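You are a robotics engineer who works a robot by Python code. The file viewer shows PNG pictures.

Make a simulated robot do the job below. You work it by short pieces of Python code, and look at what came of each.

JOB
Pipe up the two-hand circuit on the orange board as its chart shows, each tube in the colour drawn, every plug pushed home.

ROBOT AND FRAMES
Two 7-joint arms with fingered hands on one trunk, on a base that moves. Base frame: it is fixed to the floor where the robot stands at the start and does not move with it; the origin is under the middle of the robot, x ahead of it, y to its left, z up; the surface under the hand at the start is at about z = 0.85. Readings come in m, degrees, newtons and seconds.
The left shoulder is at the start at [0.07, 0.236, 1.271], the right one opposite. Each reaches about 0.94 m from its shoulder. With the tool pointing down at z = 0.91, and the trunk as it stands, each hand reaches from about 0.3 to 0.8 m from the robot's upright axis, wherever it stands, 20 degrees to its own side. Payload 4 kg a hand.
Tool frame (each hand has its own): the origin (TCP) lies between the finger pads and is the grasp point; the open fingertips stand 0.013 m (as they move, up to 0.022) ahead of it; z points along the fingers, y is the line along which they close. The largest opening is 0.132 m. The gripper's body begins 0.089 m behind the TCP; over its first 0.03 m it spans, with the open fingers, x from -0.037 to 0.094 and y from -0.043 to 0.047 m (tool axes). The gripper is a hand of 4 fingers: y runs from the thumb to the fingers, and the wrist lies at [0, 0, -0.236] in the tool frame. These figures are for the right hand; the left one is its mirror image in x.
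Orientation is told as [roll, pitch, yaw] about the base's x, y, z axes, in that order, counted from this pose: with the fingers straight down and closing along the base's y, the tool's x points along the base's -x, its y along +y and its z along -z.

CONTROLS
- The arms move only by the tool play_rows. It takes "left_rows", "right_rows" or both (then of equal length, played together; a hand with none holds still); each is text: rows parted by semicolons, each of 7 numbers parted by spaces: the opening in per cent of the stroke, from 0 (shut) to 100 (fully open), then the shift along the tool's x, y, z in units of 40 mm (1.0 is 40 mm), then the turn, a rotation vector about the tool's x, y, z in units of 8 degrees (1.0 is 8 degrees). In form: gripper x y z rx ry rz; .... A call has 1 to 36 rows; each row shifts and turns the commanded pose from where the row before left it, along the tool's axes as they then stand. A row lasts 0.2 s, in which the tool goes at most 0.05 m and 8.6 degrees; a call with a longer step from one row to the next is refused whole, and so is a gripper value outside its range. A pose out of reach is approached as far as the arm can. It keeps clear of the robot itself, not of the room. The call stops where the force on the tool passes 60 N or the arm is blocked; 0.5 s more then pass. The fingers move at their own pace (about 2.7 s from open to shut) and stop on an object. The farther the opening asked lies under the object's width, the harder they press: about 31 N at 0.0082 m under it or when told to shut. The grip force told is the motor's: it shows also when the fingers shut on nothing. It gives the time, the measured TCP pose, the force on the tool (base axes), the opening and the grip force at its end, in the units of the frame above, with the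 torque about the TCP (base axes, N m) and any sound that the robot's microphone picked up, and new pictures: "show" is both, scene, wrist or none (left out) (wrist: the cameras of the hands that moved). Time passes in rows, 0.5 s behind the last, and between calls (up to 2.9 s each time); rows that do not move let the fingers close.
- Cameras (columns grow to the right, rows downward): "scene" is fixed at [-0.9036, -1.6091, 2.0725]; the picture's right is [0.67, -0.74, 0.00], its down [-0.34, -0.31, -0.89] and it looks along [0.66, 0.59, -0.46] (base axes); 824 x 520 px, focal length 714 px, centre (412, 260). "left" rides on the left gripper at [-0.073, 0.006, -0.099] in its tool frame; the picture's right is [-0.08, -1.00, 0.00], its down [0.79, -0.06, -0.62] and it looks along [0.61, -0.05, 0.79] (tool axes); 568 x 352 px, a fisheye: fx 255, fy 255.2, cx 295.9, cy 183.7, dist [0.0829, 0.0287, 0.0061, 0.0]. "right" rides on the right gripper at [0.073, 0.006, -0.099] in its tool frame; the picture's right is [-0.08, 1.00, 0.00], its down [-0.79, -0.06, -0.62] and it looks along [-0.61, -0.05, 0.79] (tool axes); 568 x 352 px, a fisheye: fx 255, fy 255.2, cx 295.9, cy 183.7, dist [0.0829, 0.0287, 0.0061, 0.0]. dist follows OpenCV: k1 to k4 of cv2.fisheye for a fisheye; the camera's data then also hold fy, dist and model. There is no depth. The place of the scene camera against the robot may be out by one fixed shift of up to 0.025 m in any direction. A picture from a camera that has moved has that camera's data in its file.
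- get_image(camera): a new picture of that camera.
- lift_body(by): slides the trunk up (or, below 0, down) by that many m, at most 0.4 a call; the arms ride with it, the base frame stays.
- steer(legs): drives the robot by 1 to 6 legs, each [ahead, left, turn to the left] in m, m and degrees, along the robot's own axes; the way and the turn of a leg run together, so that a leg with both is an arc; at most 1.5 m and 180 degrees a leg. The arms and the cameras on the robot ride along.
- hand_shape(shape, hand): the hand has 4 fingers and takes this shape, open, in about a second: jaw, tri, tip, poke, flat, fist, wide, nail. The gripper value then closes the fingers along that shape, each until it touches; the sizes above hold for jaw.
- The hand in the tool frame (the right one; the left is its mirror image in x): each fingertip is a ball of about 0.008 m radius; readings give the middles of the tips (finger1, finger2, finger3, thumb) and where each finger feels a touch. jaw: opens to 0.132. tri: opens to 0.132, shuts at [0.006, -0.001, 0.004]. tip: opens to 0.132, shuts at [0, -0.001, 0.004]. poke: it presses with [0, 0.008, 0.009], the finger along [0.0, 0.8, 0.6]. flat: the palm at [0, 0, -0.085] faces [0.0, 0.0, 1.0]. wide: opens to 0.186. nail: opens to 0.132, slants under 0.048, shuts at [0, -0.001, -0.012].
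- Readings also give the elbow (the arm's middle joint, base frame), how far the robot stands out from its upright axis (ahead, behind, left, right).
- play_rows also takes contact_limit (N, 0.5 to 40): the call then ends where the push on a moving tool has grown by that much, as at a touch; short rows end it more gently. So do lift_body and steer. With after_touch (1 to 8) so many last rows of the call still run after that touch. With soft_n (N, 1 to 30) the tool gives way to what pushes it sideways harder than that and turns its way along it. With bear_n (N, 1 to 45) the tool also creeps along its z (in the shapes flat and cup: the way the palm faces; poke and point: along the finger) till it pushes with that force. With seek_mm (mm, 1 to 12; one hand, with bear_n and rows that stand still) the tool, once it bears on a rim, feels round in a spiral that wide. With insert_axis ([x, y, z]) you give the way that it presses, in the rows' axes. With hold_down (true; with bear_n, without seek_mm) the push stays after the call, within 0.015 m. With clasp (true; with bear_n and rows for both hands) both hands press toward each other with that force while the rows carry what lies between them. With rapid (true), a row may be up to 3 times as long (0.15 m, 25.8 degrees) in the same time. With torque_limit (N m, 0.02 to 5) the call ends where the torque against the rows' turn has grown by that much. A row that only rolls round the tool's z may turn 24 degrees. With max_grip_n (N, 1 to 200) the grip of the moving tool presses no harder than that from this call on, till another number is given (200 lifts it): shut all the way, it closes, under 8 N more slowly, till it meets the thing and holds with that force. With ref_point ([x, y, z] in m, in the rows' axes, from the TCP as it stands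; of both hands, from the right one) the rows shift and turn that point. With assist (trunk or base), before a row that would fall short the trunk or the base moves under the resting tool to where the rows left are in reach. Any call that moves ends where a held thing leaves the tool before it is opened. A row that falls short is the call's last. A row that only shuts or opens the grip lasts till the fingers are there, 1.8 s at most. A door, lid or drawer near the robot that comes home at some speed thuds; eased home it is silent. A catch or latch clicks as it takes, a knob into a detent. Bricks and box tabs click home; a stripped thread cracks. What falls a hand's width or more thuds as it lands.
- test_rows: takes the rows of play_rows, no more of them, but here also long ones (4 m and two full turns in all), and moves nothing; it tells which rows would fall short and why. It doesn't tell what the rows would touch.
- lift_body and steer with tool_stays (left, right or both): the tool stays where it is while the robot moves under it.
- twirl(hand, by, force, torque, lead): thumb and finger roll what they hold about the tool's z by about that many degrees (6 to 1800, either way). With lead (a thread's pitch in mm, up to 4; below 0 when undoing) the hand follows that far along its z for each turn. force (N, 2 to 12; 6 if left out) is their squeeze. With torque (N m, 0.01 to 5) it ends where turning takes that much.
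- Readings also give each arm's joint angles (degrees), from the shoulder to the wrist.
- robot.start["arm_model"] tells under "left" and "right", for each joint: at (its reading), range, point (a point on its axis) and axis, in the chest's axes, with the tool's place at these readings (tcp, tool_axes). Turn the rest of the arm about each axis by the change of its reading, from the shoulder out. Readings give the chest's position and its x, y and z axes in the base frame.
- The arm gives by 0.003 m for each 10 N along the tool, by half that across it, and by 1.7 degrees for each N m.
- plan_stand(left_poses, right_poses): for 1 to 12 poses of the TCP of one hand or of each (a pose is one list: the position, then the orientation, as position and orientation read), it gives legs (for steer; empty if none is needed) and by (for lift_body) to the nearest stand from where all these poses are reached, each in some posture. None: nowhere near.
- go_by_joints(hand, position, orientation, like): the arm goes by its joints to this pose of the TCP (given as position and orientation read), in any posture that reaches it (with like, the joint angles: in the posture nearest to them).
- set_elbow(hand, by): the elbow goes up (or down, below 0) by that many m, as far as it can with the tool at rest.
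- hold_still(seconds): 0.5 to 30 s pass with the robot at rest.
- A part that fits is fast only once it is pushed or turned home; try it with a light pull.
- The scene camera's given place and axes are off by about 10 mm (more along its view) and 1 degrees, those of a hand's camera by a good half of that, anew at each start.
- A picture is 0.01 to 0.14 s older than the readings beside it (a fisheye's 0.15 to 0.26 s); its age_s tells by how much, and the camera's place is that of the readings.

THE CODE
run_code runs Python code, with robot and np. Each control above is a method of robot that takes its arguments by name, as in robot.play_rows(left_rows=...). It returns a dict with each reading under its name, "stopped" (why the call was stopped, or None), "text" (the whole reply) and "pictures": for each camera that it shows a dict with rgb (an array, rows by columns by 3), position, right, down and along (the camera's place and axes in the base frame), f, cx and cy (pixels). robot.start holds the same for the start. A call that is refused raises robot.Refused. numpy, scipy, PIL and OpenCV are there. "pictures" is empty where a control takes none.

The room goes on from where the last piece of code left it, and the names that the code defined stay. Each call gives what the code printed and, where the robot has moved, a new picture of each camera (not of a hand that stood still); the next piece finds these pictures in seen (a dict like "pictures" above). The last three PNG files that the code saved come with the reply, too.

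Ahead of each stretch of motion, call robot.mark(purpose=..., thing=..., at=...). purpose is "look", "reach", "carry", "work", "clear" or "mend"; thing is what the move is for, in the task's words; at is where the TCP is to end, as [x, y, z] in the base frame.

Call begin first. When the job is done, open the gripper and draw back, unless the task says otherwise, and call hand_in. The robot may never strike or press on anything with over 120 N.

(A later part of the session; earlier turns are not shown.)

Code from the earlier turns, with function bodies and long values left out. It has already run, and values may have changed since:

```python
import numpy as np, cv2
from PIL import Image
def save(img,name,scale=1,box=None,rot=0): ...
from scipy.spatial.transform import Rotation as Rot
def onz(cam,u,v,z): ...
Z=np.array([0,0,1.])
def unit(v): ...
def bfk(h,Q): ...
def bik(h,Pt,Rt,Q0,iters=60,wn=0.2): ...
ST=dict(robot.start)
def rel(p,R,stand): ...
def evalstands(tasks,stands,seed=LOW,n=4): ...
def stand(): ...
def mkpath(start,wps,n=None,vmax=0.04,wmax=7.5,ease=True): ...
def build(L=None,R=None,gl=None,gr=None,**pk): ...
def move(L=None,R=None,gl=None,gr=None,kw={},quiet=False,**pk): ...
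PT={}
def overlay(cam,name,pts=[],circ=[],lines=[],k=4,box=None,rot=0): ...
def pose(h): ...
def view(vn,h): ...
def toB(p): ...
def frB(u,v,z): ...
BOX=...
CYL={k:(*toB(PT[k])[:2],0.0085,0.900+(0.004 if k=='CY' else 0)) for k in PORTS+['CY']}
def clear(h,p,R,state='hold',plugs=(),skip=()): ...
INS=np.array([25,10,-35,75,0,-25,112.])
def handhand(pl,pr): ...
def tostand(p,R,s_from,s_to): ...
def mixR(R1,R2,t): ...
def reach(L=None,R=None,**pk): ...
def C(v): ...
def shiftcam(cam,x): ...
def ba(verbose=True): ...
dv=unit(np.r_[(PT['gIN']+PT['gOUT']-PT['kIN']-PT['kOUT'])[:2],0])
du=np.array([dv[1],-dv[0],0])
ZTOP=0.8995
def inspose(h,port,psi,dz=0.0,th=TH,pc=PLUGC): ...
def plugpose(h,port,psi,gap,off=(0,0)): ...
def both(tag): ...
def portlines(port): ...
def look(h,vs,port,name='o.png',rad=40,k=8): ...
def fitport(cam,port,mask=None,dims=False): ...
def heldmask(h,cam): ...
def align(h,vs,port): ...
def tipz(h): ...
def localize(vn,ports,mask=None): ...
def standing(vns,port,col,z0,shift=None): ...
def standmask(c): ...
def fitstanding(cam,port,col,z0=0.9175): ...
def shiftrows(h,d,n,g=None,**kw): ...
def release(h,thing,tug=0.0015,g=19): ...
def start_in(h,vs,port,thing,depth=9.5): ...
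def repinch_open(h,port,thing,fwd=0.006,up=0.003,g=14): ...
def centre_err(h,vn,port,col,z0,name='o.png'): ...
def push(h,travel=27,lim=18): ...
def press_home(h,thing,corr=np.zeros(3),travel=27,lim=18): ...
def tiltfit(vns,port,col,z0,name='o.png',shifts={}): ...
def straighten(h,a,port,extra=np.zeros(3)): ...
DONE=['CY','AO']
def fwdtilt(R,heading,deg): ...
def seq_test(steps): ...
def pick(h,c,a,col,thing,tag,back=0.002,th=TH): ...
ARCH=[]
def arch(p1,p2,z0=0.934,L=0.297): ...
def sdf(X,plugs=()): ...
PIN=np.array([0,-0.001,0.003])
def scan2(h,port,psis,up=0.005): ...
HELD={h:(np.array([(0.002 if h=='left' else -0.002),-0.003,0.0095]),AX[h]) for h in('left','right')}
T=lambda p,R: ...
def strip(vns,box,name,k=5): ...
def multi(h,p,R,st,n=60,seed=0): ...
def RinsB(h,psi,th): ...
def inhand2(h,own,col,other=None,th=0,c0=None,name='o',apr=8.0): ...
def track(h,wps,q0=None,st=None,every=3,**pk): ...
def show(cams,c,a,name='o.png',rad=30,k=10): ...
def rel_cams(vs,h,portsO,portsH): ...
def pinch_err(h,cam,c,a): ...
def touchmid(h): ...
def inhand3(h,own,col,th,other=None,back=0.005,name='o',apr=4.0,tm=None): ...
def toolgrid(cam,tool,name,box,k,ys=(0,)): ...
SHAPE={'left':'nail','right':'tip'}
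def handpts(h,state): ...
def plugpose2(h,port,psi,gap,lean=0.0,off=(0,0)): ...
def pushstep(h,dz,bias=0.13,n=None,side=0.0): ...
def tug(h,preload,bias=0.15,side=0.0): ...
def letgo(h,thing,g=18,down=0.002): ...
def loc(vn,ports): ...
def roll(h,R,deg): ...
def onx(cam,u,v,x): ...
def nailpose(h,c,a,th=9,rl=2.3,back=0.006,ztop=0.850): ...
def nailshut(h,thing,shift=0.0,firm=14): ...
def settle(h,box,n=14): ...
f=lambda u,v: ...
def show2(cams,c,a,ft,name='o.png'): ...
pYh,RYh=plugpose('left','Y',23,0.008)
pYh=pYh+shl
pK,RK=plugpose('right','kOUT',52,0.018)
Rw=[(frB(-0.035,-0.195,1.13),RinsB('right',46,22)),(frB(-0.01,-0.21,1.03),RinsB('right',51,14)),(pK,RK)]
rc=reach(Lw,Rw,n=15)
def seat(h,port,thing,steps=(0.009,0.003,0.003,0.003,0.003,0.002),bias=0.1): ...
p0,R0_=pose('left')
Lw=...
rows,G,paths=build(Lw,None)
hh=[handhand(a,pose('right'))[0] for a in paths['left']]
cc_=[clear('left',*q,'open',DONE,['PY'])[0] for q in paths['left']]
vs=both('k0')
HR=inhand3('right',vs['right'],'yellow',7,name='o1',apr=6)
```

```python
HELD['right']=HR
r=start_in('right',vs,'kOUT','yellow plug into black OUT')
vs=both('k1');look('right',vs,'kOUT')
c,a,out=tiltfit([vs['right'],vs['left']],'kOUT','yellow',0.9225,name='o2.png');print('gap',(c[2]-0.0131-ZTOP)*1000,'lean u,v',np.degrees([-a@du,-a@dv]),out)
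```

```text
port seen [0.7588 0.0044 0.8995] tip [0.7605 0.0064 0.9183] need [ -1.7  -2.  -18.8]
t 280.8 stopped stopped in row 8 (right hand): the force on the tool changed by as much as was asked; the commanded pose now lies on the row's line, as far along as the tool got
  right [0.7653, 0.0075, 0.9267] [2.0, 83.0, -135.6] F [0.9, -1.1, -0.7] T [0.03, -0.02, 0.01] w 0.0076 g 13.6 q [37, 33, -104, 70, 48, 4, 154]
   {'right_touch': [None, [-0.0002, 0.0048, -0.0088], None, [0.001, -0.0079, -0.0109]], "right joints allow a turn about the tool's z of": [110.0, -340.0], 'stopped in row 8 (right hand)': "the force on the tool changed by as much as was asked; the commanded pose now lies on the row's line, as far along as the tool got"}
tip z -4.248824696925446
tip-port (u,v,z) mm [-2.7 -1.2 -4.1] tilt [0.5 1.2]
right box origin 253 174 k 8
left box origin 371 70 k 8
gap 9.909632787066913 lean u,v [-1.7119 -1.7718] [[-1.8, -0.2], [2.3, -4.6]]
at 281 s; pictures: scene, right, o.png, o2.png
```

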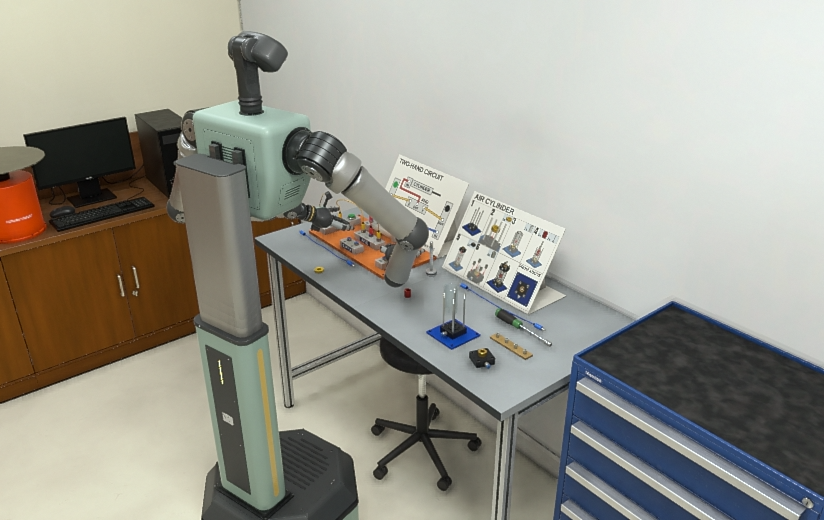

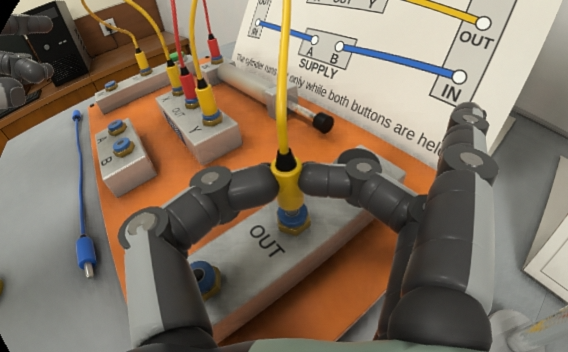

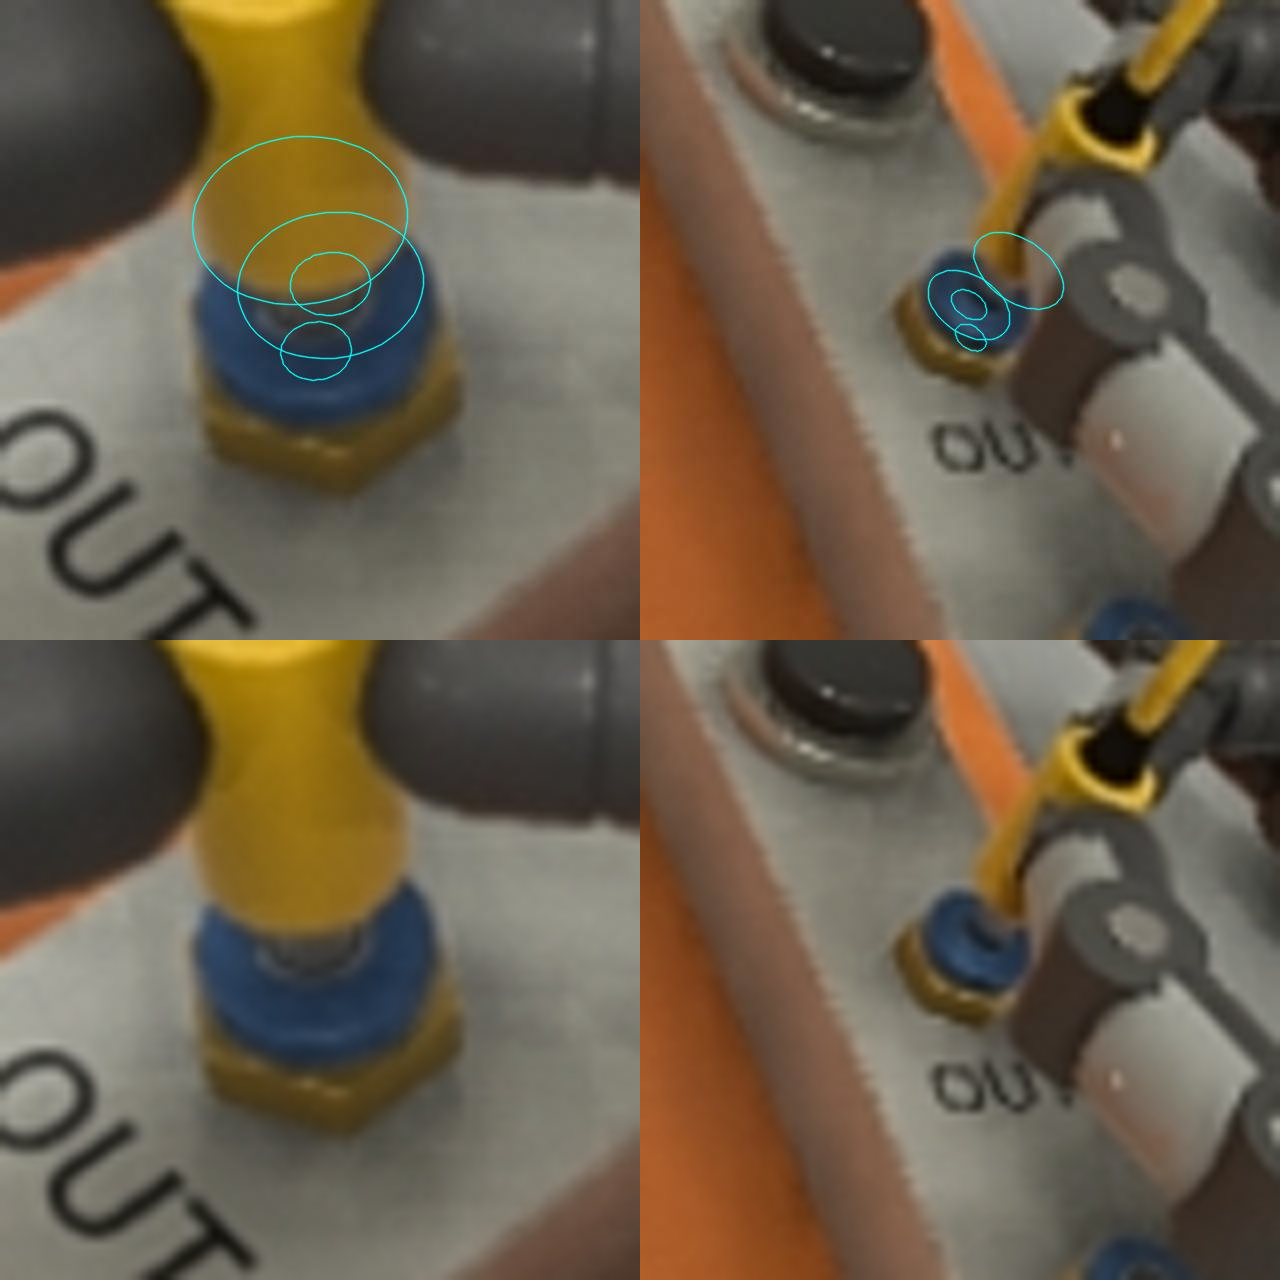

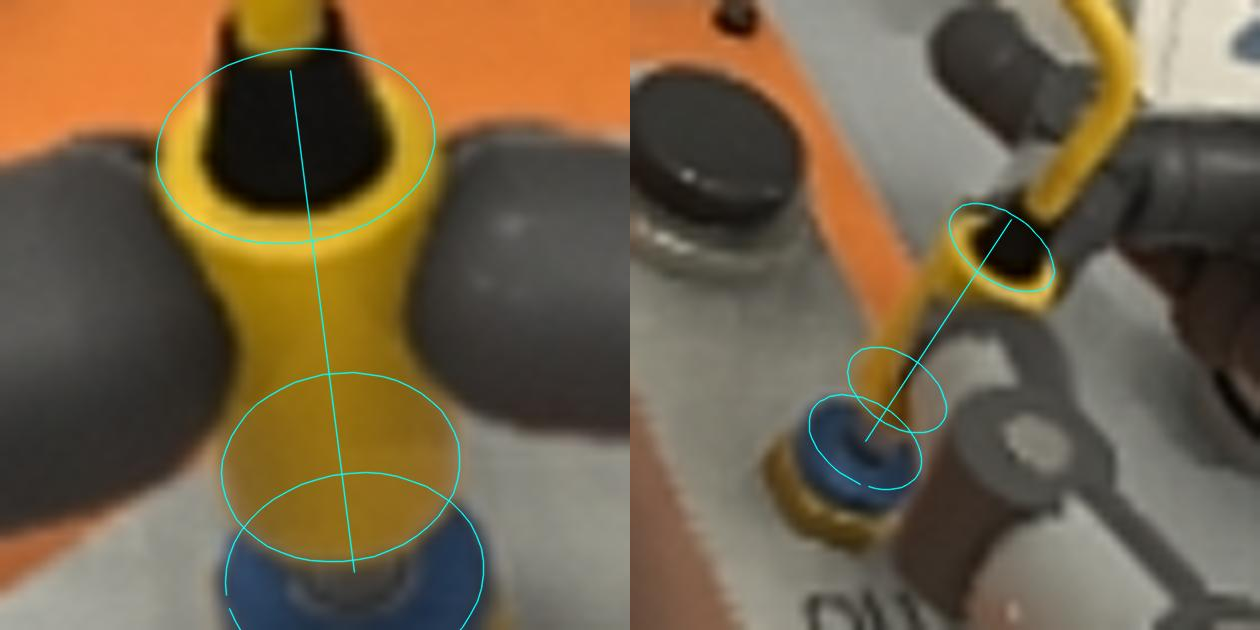

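```python
p0,_=pose('right');zs0=tipz('right')
robot.mark(purpose='work',thing='yellow plug into black OUT',at=(p0-0.010*Z).tolist())
r=pushstep('right',0.007,bias=-0.12);cmd=0.007
snap=False
for dz in (0.003,0.003,0.003,0.003,0.003):
    tm=touchmid('right')
    if tm[2]>-0.0088 or abs(tm[0])>0.003 or ST['right_finger_force']<10: print('grip moving');break
    r=pushstep('right',dz,bias=0.03);cmd+=dz;F=ST['right_force'][2]
    if r['stopped'] or F>17 or (snap and F>14.5): break
    snap=snap or 'snap' in (r.get('heard') or '')
print(snap,cmd-(zs0-tipz('right'))/1000)
vs=both('k2');look('right',vs,'kOUT')
```

```text
t 281.6 z 0.9223 tipz -8.7 F fw/side/up [-0.7 -0.6  6.6] g 14.0 w 0.0075 [None, [0.0002, 0.0048, -0.0102], None, [0.0004, -0.0074, -0.0109]]  
t 282.2 z 0.9206 tipz -10.4 F fw/side/up [-1.5 -0.2 10.7] g 13.6 w 0.0076 [None, [0.0008, 0.0045, -0.01], None, [0.0003, -0.0079, -0.0108]]  
t 282.8 z 0.9196 tipz -11.4 F fw/side/up [-1.7  0.1 11.9] g 13.6 w 0.0078 [None, [-0.0001, 0.0051, -0.0103], None, [0.0, -0.0086, -0.011]]  
t 283.4 z 0.9171 tipz -13.9 F fw/side/up [-3.  -0.7 11.5] g 14.0 w 0.0079 [None, [-0.0001, 0.0044, -0.01], None, [-0.0001, -0.0079, -0.0107]] snap 
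t 283.9 z 0.9166 tipz -14.4 F fw/side/up [-2.6 -0.3 14.7] g 14.4 w 0.0079 [None, [-0.0005, 0.0048, -0.0101], None, [0.0003, -0.0079, -0.0105]]  
True 0.008662391438186794
tip-port (u,v,z) mm [ -1.    0.3 -15.1] tilt [0.9 1.6]
right box origin 252 169 k 8
left box origin 368 71 k 8
at 284 s; pictures: scene, right, o.png
```

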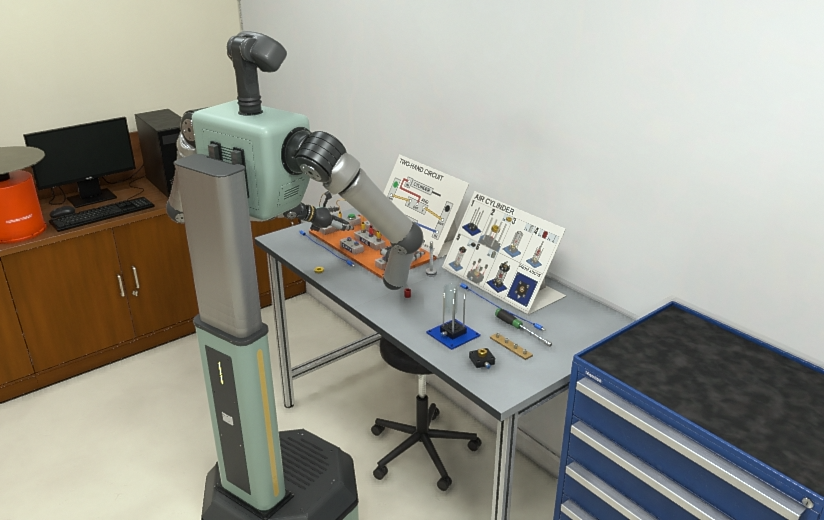

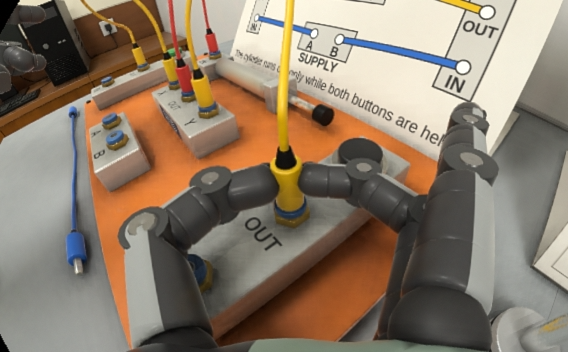

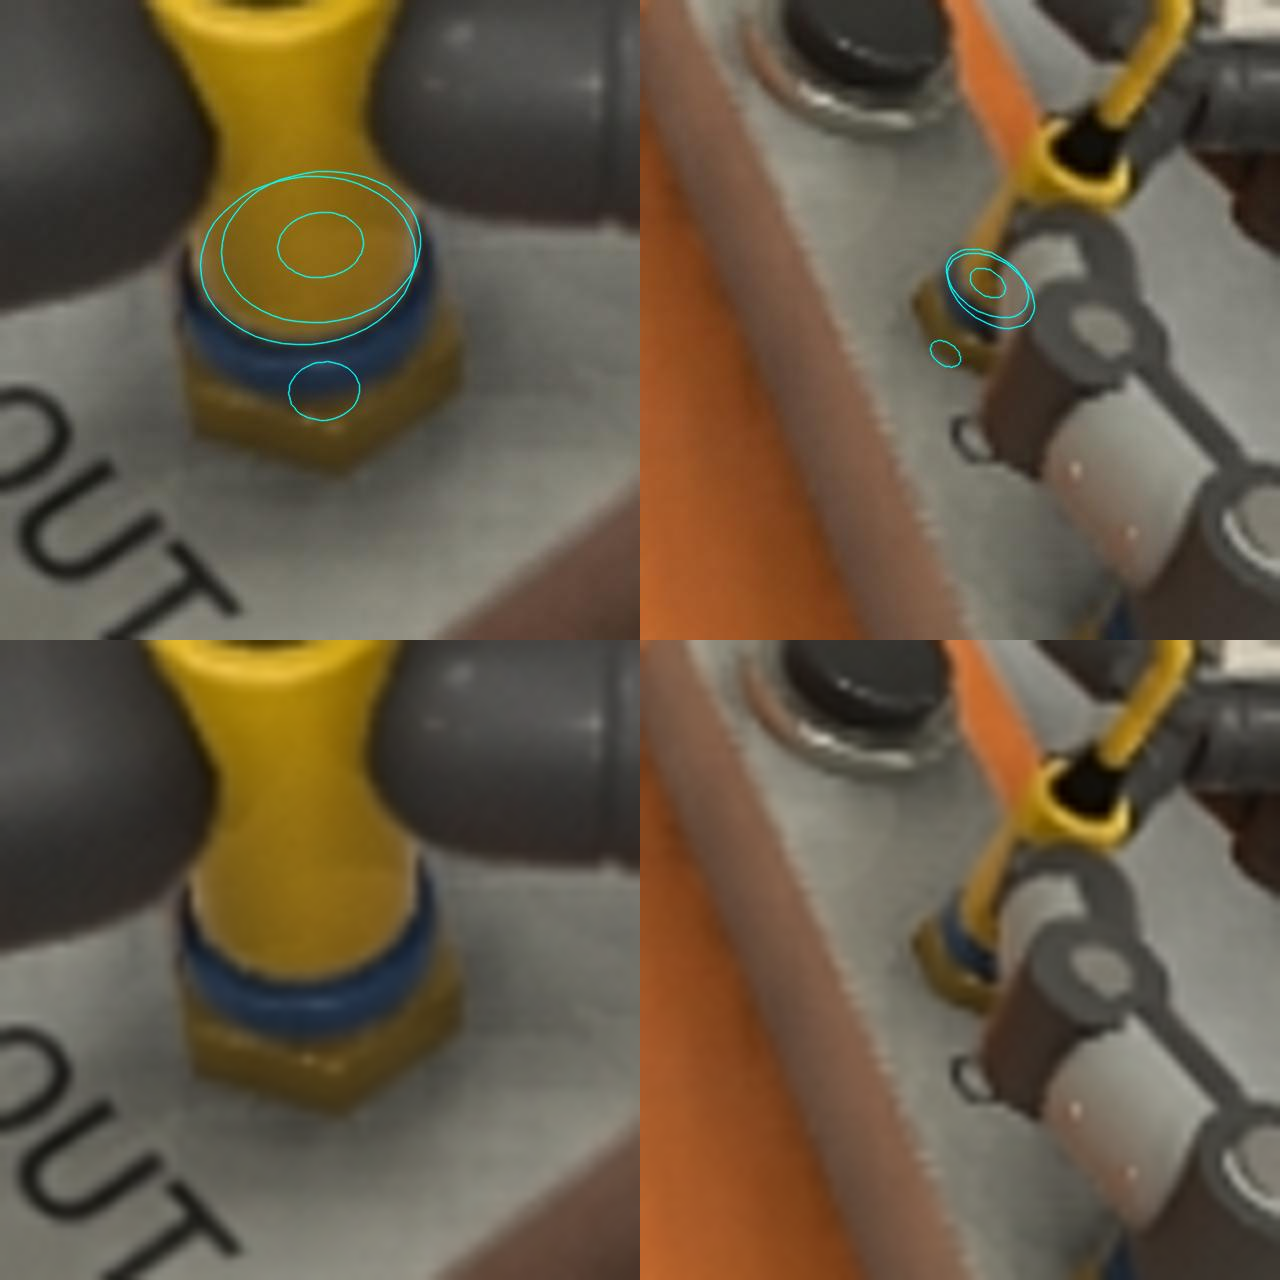

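```python
r=pushstep('right',0.0025,bias=0.2)
tug('right',0.0108,bias=-0.03)
letgo('right','yellow plug in black OUT',g=17)
DONE.append('kOUT')
vs=both('k3')
Image.fromarray(C(vs['left'])['rgb']).resize((1420,880),Image.LANCZOS).save('l.png')
save(C(vs['right'])['rgb'],'r.png',6,box=(220,120,370,260))
scn=view('sc3','scene');save(scn['rgb'],'sc.png',5,box=(290,160,590,390))
```

```text
t 284.4 z 0.914 tipz -17.0 F fw/side/up [-2.6  0.1 16.8] g 14.2 w 0.008 [None, [-0.0011, 0.0047, -0.0098], None, [-0.0001, -0.0082, -0.0097]]  
t 285.4 z 0.9144 tipz -16.6 F fw/side/up [ 0.7 -0.6 -1.7] g 14.1 w 0.0071 [None, [-0.0011, 0.0044, -0.0086], None, [-0.0012, -0.008, -0.0099]]  
let go [-0.1, 0.1, 0.1] 0.0236 None
at 288 s; pictures: scene, right, l.png, r.png, sc.png
```

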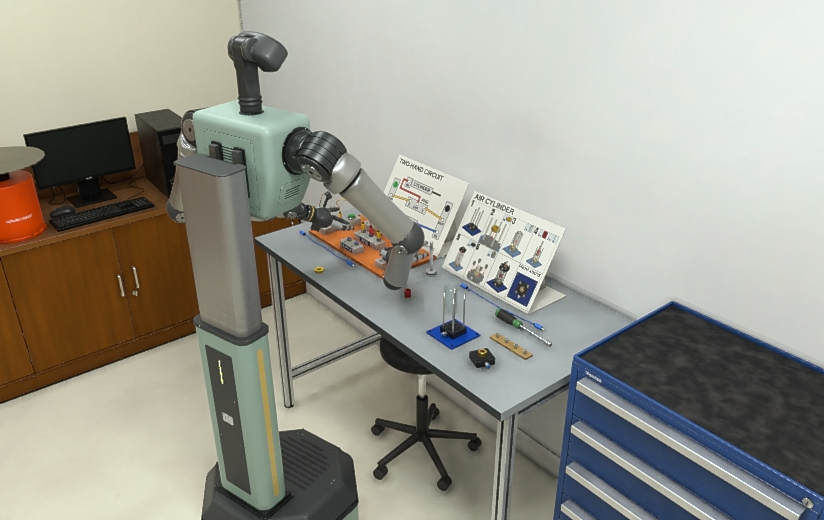

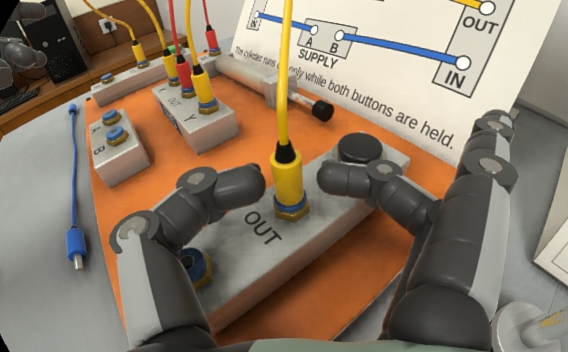

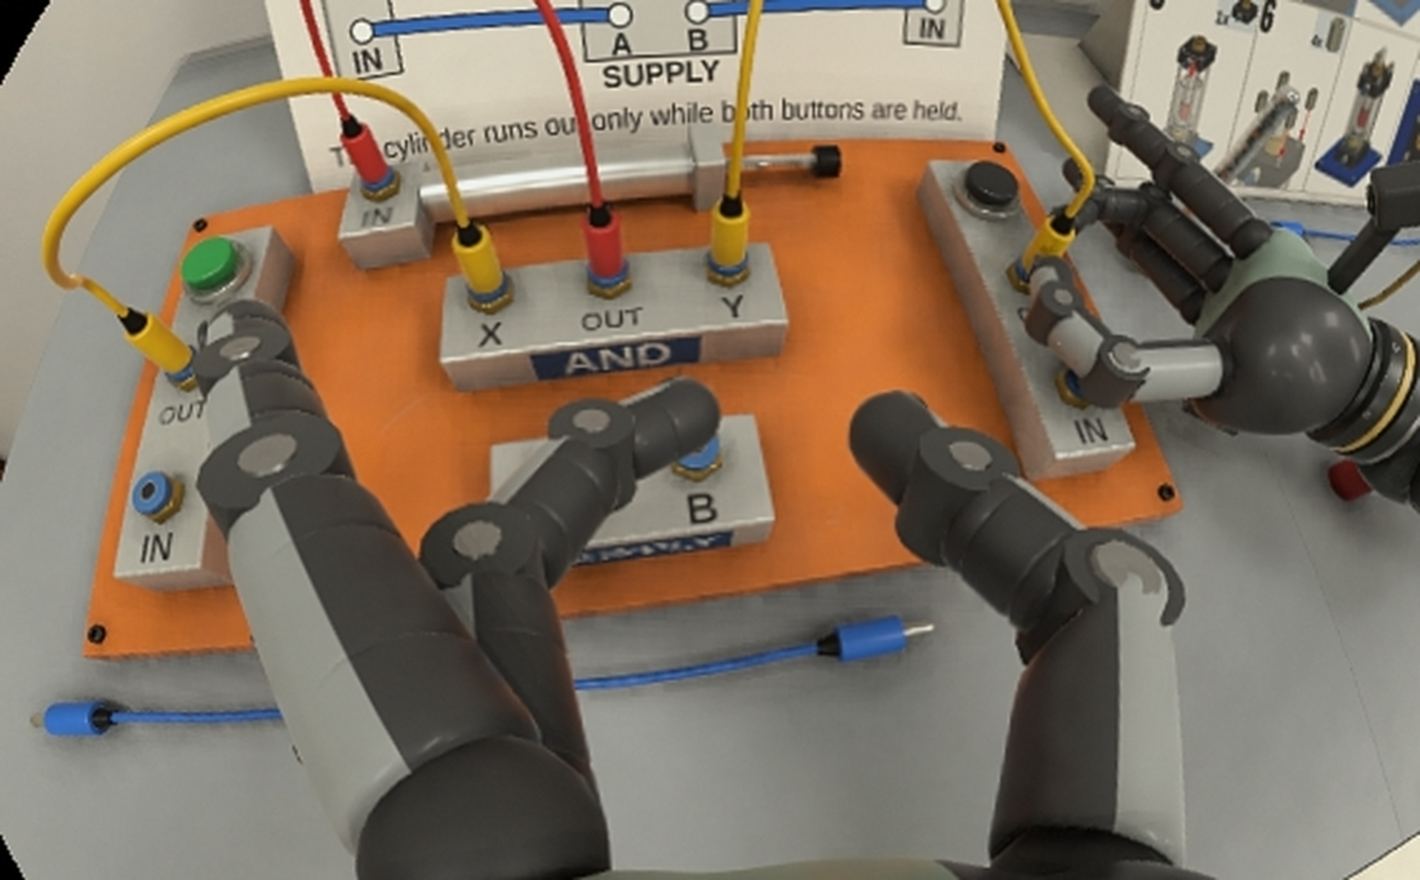

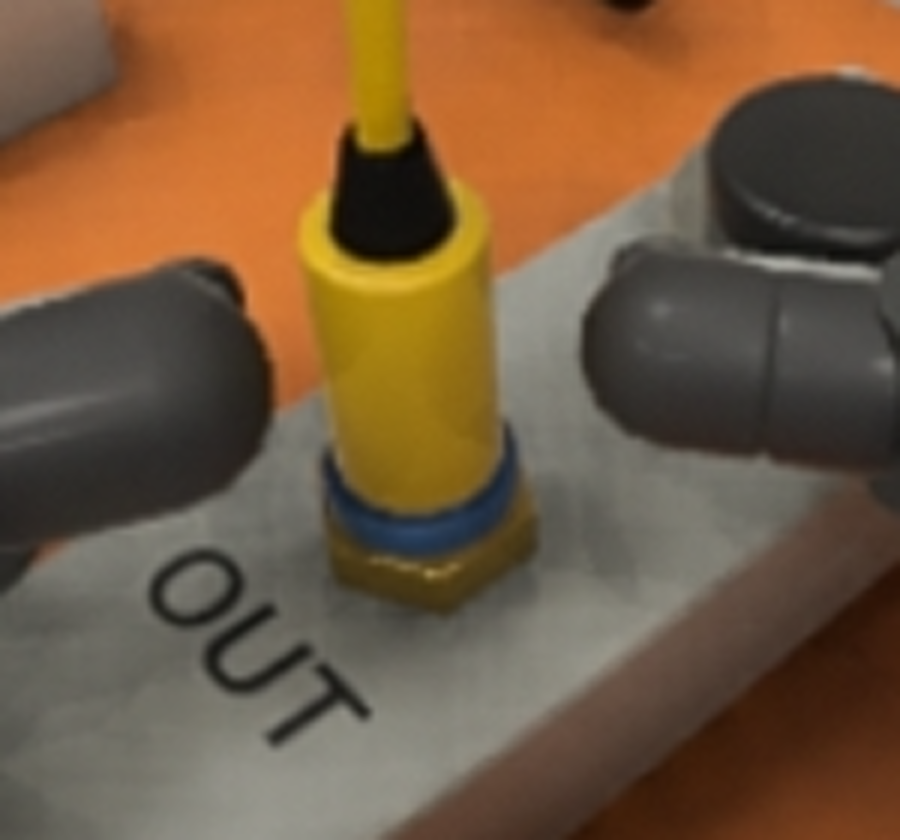

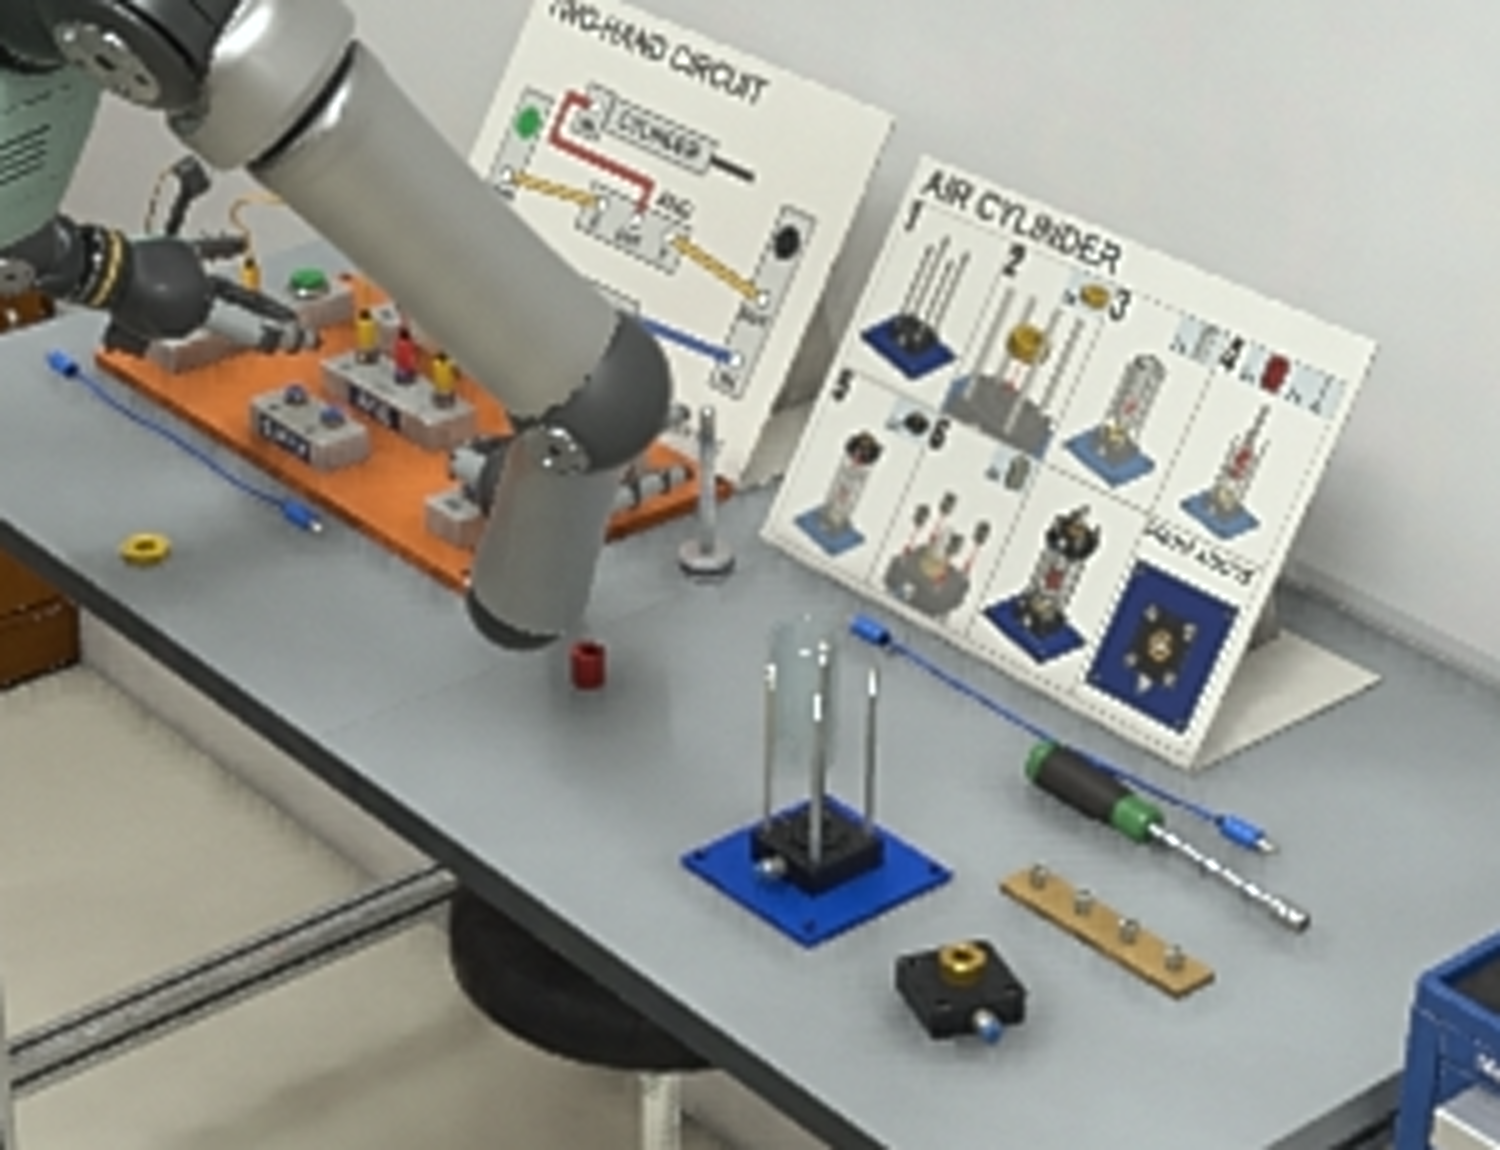

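```python
cl=loc('Lk3',['gIN','B']);scn=C('sc3')
Y2=arch('Y','kOUT');ARCH.append(('yel2',Y2))
overlay(cl,'o.png',[],[],[Y2,Yl35],k=2)
def scanp(h,shape,port,psis,done,th=25,rl=4,up=0.0055):
    old=SHAPE[h];SHAPE[h]=shape;pin=PIN if shape=='tip' else np.array([0,-0.002,-0.011]);print(h,shape,port,th,rl)
    for psi in psis:
        R=roll(h,RinsB(h,psi,th),rl);g=lambda z:np.r_[PT[port][:2],z]-R@pin
        print('  ',psi,clear(h,g(0.9125+up+0.024),R,'hold',done,[port])[0],clear(h,g(0.9125+up),R,'hold',done,[port])[0],clear(h,g(0.9125+up),R,'open',done,[port])[0])
    SHAPE[h]=old
scanp('left','tip','B',range(-15,76,15),DONE)
scanp('left','tip','B',range(-15,76,15),DONE+['A'])
scanp('right','tip','A',range(15,-76,-15),DONE)
scanp('right','tip','A',range(15,-76,-15),DONE+['B'])
scanp('right','nail','kIN',range(-15,76,15),DONE,th=8,rl=0)
scanp('left','nail','gIN',range(15,-76,-15),DONE,th=8,rl=0)
```

```text
port shifts {'gIN': [-0.8, -2.5], 'B': [-0.3, -2.3]}
left tip B 25 4
   -15 (20.5, 'yelarch', 'sp+1') (12.1, 'SUP', 'sp-1') (16.3, 'A', 'mid')
   0 (30.5, 'A', 'sp-1') (11.8, 'SUP', 'sp-1') (18.2, 'A', 'mid')
   15 (31.5, 'SUP', 'sp-1') (8.8, 'SUP', 'sp-1') (19.5, 'SUP', 'th')
   30 (35.1, 'SUP', 'sp-1') (16.0, 'SUP', 'sp-1') (19.5, 'SUP', 'th')
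   45 (44.1, 'SUP', 'th') (20.1, 'SUP', 'th') (19.5, 'SUP', 'th')
   60 (44.1, 'SUP', 'th') (20.1, 'SUP', 'th') (19.6, 'SUP', 'th')
   75 (39.7, 'yel2', 'th') (20.1, 'SUP', 'th') (19.8, 'SUP', 'th')
left tip B 25 4
   -15 (15.1, 'PA', 'sp-1') (3.3, 'PA', 'mid') (-3.2, 'PA', 'mid')
   0 (19.7, 'PA', 'mid') (10.5, 'PA', 'mid') (3.8, 'PA', 'mid')
   15 (24.3, 'PA', 'mid') (8.8, 'SUP', 'sp-1') (12.3, 'PA', 'mid')
   30 (27.9, 'PA', 'mid') (16.0, 'SUP', 'sp-1') (18.8, 'PA', 'mid')
   45 (29.7, 'PA', 'mid') (20.1, 'SUP', 'th') (19.5, 'SUP', 'th')
   60 (31.6, 'PA', 'mid') (20.1, 'SUP', 'th') (19.6, 'SUP', 'th')
   75 (34.0, 'PA', 'mid') (20.1, 'SUP', 'th') (19.8, 'SUP', 'th')
right tip A 25 4
   15 (29.9, 'B', 'sp-1') (11.7, 'SUP', 'sp-1') (16.3, 'B', 'mid')
   0 (30.4, 'B', 'sp-1') (11.5, 'SUP', 'sp-1') (18.1, 'B', 'mid')
   -15 (31.4, 'SUP', 'sp-1') (8.6, 'SUP', 'sp-1') (19.5, 'SUP', 'th')
   -30 (35.0, 'SUP', 'sp-1') (15.9, 'SUP', 'sp-1') (19.5, 'SUP', 'th')
   -45 (44.1, 'SUP', 'sp-1') (20.1, 'SUP', 'th') (19.5, 'SUP', 'th')
   -60 (36.6, 'yelarch', 'cam') (20.1, 'SUP', 'th') (19.6, 'SUP', 'th')
   -75 (14.1, 'yelarch', 'body') (13.5, 'yelarch', 'cam') (13.5, 'yelarch', 'cam')
right tip A 25 4
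   15 (15.0, 'PB', 'sp-1') (3.1, 'PB', 'mid') (-3.4, 'PB', 'mid')
   0 (19.5, 'PB', 'sp-1') (10.4, 'PB', 'mid') (3.6, 'PB', 'mid')
   -15 (24.2, 'PB', 'mid') (8.6, 'SUP', 'sp-1') (12.0, 'PB', 'mid')
   -30 (27.8, 'PB', 'mid') (15.9, 'SUP', 'sp-1') (18.7, 'PB', 'mid')
   -45 (29.7, 'PB', 'mid') (20.1, 'SUP', 'th') (19.5, 'SUP', 'th')
   -60 (31.6, 'PB', 'mid') (20.1, 'SUP', 'th') (19.6, 'SUP', 'th')
   -75 (14.1, 'yelarch', 'body') (13.5, 'yelarch', 'cam') (13.5, 'yelarch', 'cam')
right nail kIN 8 0
   -15 (41.4, 'K', 'sp-1') (20.6, 'K', 'th') (20.9, 'K', 'th')
   0 (42.9, 'K', 'sp-1') (20.6, 'K', 'th') (20.9, 'K', 'th')
   15 (44.4, 'K', 'th') (20.4, 'K', 'th') (20.8, 'K', 'th')
   30 (40.4, 'PkOUT', 'mid') (20.3, 'K', 'th') (20.6, 'K', 'th')
   45 (32.6, 'PkOUT', 'mid') (19.9, 'board', 'sp-1') (20.3, 'K', 'th')
   60 (22.6, 'PkOUT', 'sp-1') (4.7, 'K', 'sp-1') (18.3, 'PkOUT', 'mid')
   75 (10.4, 'PkOUT', 'sp-1') (-3.6, 'K', 'sp-1') (2.0, 'K', 'sp-1')
left nail gIN 8 0
   15 (39.6, 'yelarch', 'th') (20.5, 'G', 'th') (20.8, 'G', 'th')
   0 (42.6, 'yelarch', 'th') (20.5, 'G', 'th') (20.8, 'G', 'th')
   -15 (42.0, 'yelarch', 'mid') (20.4, 'G', 'th') (20.7, 'G', 'th')
   -30 (38.9, 'yelarch', 'mid') (20.2, 'G', 'th') (20.6, 'G', 'th')
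   -45 (33.3, 'PgOUT', 'mid') (19.9, 'board', 'sp-1') (20.3, 'G', 'th')
   -60 (23.1, 'PgOUT', 'sp-1') (6.0, 'G', 'sp-1') (19.1, 'PgOUT', 'mid')
   -75 (10.6, 'PgOUT', 'sp-1') (-3.6, 'G', 'sp-1') (3.0, 'G', 'sp-1')
at 288 s; pictures: o.png
```

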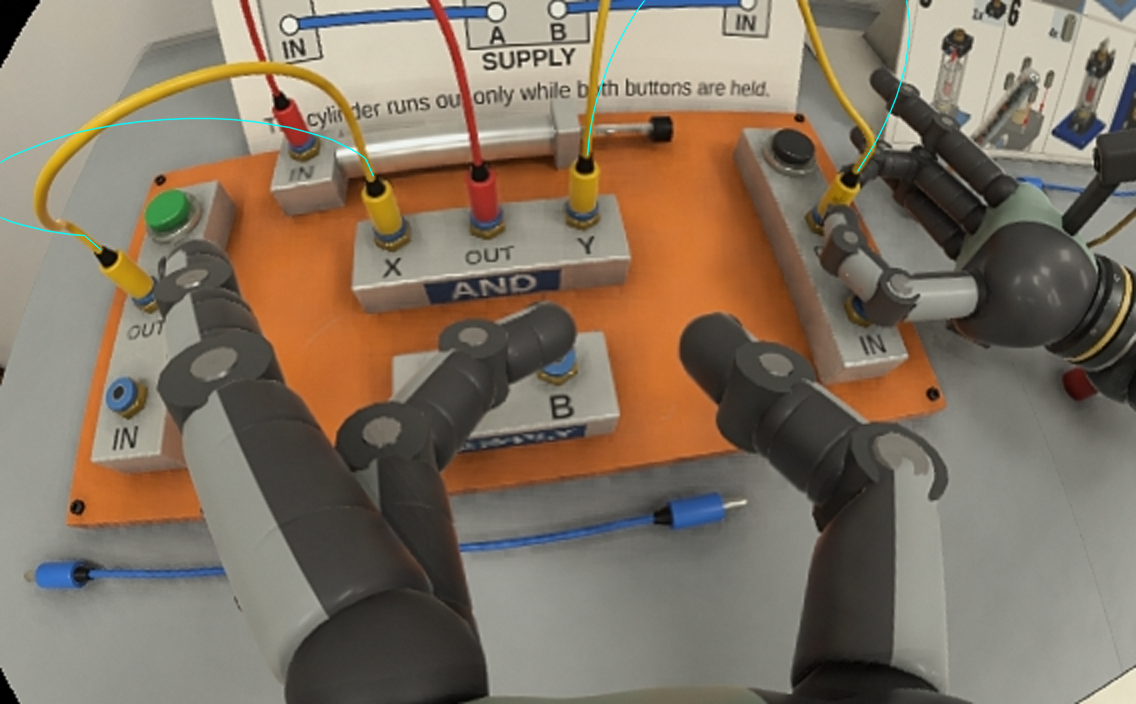

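```python
g=lambda u,v:(290+(u+.5)/5-.5,160+(v+.5)/5-.5)
for nm,uv,z in [('Q1',(870,629),0.857),('Q2',(1241,831),0.857),('Q2 pin',(1270,846),0.857),('tube',(1050,730),0.852),('tube',(1150,787),0.852),('h0',(1040,760),0.865),('h1',(1140,817),0.863),('shaft',(1220,870),0.859),('sock',(1300,919),0.856),('chartR',(1192,770),0.85),('chartL',(762,532),0.85),('chartback',(1380,678),0.85),('nuts0',(1020,880),0.855),('nuts1',(1195,985),0.855),('piston',(707,560),0.86),('kIN?',(333,413),0.8995),('rods',(818,700),1.0),('glass',(805,770),0.85)]:
    p=onz(scn,*g(*uv),z);print(nm,p.round(3),toB(p).round(3))
cl7=loc('Ln7',['kIN','kOUT','B']);cl0=loc('Ln0',['kIN','kOUT','B'])
Image.fromarray(cl0['rgb'][20:130,360:520]).resize((1280,880),Image.BICUBIC).save('o.png')
```

```text
Q1 [ 0.785 -0.286  0.857] [ 0.056 -0.474  0.857]
Q2 [ 0.737 -0.622  0.857] [ 0.062 -0.813  0.857]
Q2 pin [ 0.735 -0.645  0.857] [ 0.063 -0.836  0.857]
tube [ 0.764 -0.455  0.852] [ 0.063 -0.644  0.852]
tube [ 0.749 -0.545  0.852] [ 0.062 -0.735  0.852]
h0 [ 0.711 -0.485  0.865] [ 0.015 -0.682  0.865]
h1 [ 0.7   -0.571  0.863] [ 0.018 -0.768  0.863]
shaft [ 0.688 -0.639  0.859] [ 0.016 -0.837  0.859]
sock [ 0.679 -0.703  0.856] [ 0.018 -0.902  0.856]
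chartR [ 0.788 -0.552  0.85 ] [ 0.101 -0.736  0.85 ]
chartL [ 0.855 -0.128  0.85 ] [ 0.101 -0.307  0.85 ]
chartback [ 0.972 -0.579  0.85 ] [ 0.288 -0.734  0.85 ]
nuts0 [ 0.602 -0.551  0.855] [-0.083 -0.764  0.855]
nuts1 [ 0.58  -0.694  0.855] [-0.081 -0.909  0.855]
piston [ 0.782 -0.139  0.86 ] [ 0.03  -0.329  0.86 ]
kIN? [0.715 0.177 0.9  ] [-0.086 -0.028  0.9  ]
rods [ 0.495 -0.474  1.   ] [-0.2   -0.704  1.   ]
glass [ 0.62  -0.364  0.85 ] [-0.095 -0.577  0.85 ]
port shifts {'kIN': [-1.8, -2.5], 'kOUT': [-1.2, -2.2], 'B': [-1.1, -2.4]}
port shifts {'kIN': [-0.9, -1.7], 'kOUT': [-0.9, -1.3], 'B': [-0.4, -1.5]}
at 288 s; pictures: o.png
```

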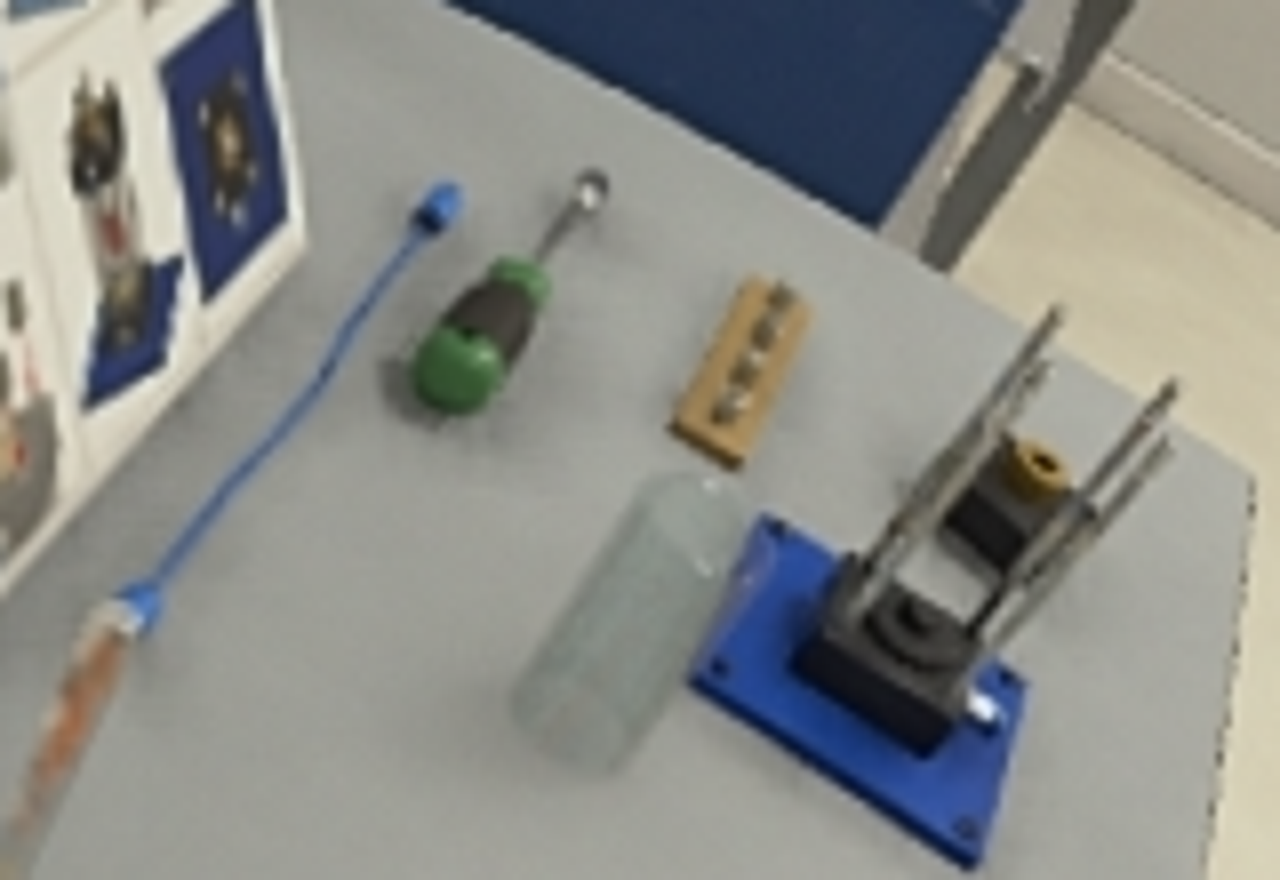

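```python
CYL['glass']=(-0.085,-0.565,0.026,0.945);CYL['rods']=(-0.175,-0.685,0.045,1.0)
BOX['sdh']=(0.003,0.031,-0.777,-0.672,0.879);BOX['sds']=(0.0135,0.0205,-0.91,-0.777,0.864)
q2=frB(0.061,-0.812,0.857);aq2=-dv
pq,Rq=nailpose('right',q2,aq2)
RB=roll('left',RinsB('left',28,25),3);pB=np.r_[PT['B'][:2],0.9185]-RB@PIN
RkI=RinsB('right',35,8);pkI=np.r_[PT['kIN'][:2],0.918]
T1=[('right',pq,Rq),('right',pq+0.04*Z,Rq)]
T2=[('right',frB(0.0,-0.53,1.15),RinsB('right',60,28)),('right',frB(-0.15,-0.19,1.18),RinsB('right',45,24)),('left',frB(-0.12,-0.15,0.935),RinsB('left',20,27)),('left',pB,RB),('right',pkI,RkI)]
stands=[(x,y,a,z) for x in (0.05,0.1,0.15) for y in (-0.4,-0.3,-0.25,-0.2,-0.15,-0.1) for a in (10,0,-10,-20,-30) for z in (1.38,1.44)]
S1,Q1=evalstands(T1,stands,seed=np.array([30,5,-30,55,0,-85,30.]),n=4)
S2,Q2=evalstands(T2,stands,seed=INS,n=3)
S=np.c_[S1,S2];Q=np.concatenate([Q1,Q2],1)
for i in np.argsort(-S.min(1))[:12]: print(stands[i],S[i].round())
i=np.argmax(S.min(1));print(Q[i].round())
print('pick+hang only')
for i in np.argsort(-S[:,:3].min(1))[:8]: print(stands[i],S[i].round())
```

```text
(0.1, -0.15, 10, 1.38) [30. 21. 21. 20. 35. 32. 21.]
(0.05, -0.15, 10, 1.38) [35. 29. 21. 23. 32. 29. 19.]
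(0.1, -0.1, 0, 1.38) [36. 31. 21. 19. 29. 33. 21.]
(0.05, -0.1, 10, 1.38) [27. 33. 22. 19. 28. 26. 25.]
(0.15, -0.15, 10, 1.44) [36. 27. 24. 19. 35. 31. 18.]
(0.15, -0.1, -10, 1.38) [33. 29. 21. 19. 26. 33. 17.]
(0.15, -0.1, 0, 1.44) [38. 35. 26. 17. 29. 32. 19.]
(0.15, -0.15, 0, 1.38) [27. 19. 19. 21. 28. 38. 17.]
(0.1, -0.1, 10, 1.44) [36. 38. 26. 16. 28. 26. 22.]
(0.1, -0.15, 10, 1.44) [40. 33. 26. 23. 32. 29. 16.]
(0.1, -0.2, 10, 1.38) [26. 18. 18. 24. 39. 33. 15.]
(0.1, -0.15, 0, 1.38) [35. 26. 21. 20. 34. 36. 15.]
[[ 27.  25.  21.  55. -38. -85.  27.]
 [ 26.  22.  26.  64. -30. -94.  17.]
 [  6.  51.  11. 115. -63.  -5. 151.]
 [ 28.  10. -63. 124.  47. -72.  86.]
 [  6.  20. -51. 103.  46. -41. 103.]
 [  6.  17. -33.  92.  34. -34. 104.]
 [ 13.   6. -60.  75.  39.  -7. 110.]]
pick+hang only
(0.15, -0.1, 10, 1.44) [40. 31. 27. 11. 30. 29. 24.]
(0.1, -0.1, 10, 1.44) [36. 38. 26. 16. 28. 26. 22.]
(0.15, -0.1, 0, 1.44) [38. 35. 26. 17. 29. 32. 19.]
(0.1, -0.15, 10, 1.44) [40. 33. 26. 23. 32. 29. 16.]
(0.15, -0.15, 0, 1.44) [37. 30. 26. 22. 34. 35. 12.]
(0.1, -0.2, 10, 1.44) [38. 29. 26. 23. 36. 31.  8.]
(0.05, -0.4, 10, 1.44) [26. 26. 29.  0. 38. 35. -1.]
(0.15, -0.2, 0, 1.44) [33. 27. 25. 17. 38. 37.  2.]
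at 288 s; pictures: none, as the robot has not moved
```

```python
def armclear(h,q,st):
    t,R,pts,axs=bfk(h,np.array(q,float)[None]);Rc=Rot.from_euler('z',st[2],degrees=True).as_matrix();P=pts[0]@Rc.T+[st[0]+0.003,st[1],st[3]]
    X=np.r_[np.linspace(P[1],P[3],8),np.linspace(P[3],P[5],12)];o=sdf(X,DONE)
    return min((round(float(d.min()-0.052)*1000),k) for k,d in o.items() if k!='table' or True)
def track2(h,wps,start=None,q0=None,st=None,every=2,state='open',**pk):
    q=np.array(ST[h+'_joint angles'] if q0 is None else q0,float);st=st or stand();path=mkpath(start or pose(h),wps,**pk)
    for i,(p,R) in enumerate(path):
        pr,Rr=rel(p,R,st);Q,err,mg,pts=bik(h,pr[None],Rr[None],q[None],iters=12,wn=0.05);q=Q[0]
        if i%every==0 or err[0]>0.002 or i==len(path)-1: print('  ',i,q.round().astype(int).tolist(),round(err[0],4),armclear(h,q,st),clear(h,p,R,state,DONE)[0])
    return q
S_to=(0.12,-0.13,7);s0=stand();s1=S_to+(s0[3],)
p0,R0_=pose('right')
Rw=[(p0-0.028*R0_[:,2]+0.008*Z,R0_),(frB(-0.055,-0.245,0.98),RinsB('right',54,18)),(frB(-0.06,-0.29,1.06),RinsB('right',62,42))]
print(reach(None,Rw));q=track2('right',Rw)
for t in (0.33,0.66,1):
    s=tuple(s0[i]+(s1[i]-s0[i])*t for i in range(4));pp=tostand(*Rw[-1],s,s0);pl=tostand(*pose('left'),s,s0)
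    print(t,toB(pp[0]).round(3),clear('right',*pp,'open',DONE)[0],armclear('right',q,s),toB(pl[0]).round(3),clear('left',*pl,'open',DONE)[0])
Rw2=[(frB(-0.02,-0.62,1.06),RinsB('right',75,66)),(frB(0.04,-0.79,0.99),RinsB('right',87,90)),(pq+0.045*Z,Rq)]
q=track2('right',Rw2,start=pp,q0=q,st=s1)
```

```text
every row is in reach
   0 [32, 35, -96, 70, 45, 8, 150] 0.0 (26, 'rcyl') (11.5, 'kIN', 'th')
   2 [38, 54, -97, 99, 31, -5, 145] 0.0 (125, 'rods') (3.8, 'piston', 'sp-1')
   4 [49, 66, -93, 114, 4, -13, 152] 0.0 (181, 'rods') (25.8, 'piston', 'sp-1')
   6 [58, 69, -88, 119, -20, -14, 162] 0.0 (230, 'rods') (62.0, 'piston', 'sp-1')
0.33 [-0.062 -0.341  1.06 ] (92.0, 'piston', 'sp-1') (208, 'rods') [-0.128 -0.089  0.986] (69.6, 'A', 'sp-1')
0.66 [-0.065 -0.391  1.06 ] (127.3, 'piston', 'mid') (187, 'rods') [-0.131 -0.14   0.986] (70.9, 'B', 'sp-1')
1 [-0.067 -0.443  1.06 ] (123.8, 'glass', 'sp-1') (171, 'rods') [-0.134 -0.192  0.986] (84.9, 'SUP', 'sp-1')
   0 [59, 70, -86, 117, -25, -12, 162] 0.0 (177, 'rods') (124.6, 'glass', 'sp-1')
   2 [64, 74, -83, 111, -42, -1, 158] 0.0 (205, 'rods') (116.4, 'glass', 'th')
   4 [70, 72, -82, 100, -59, 5, 147] 0.0 (236, 'rods') (99.4, 'chart2', 'sp+1')
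   6 [74, 69, -85, 86, -69, 6, 132] 0.0 (255, 'rods') (68.9, 'chart2', 'sp+1')
   8 [76, 63, -92, 69, -72, 3, 117] 0.0 (254, 'rods') (120.0, 'rods', 'th')
   10 [74, 55, -98, 56, -68, 0, 111] 0.0 (224, 'rods') (85.1, 'sdh', 'th')
   12 [67, 45, -101, 42, -60, -1, 107] 0.0 (176, 'rods') (29.5, 'sdh', 'th')
at 288 s; pictures: scene
```

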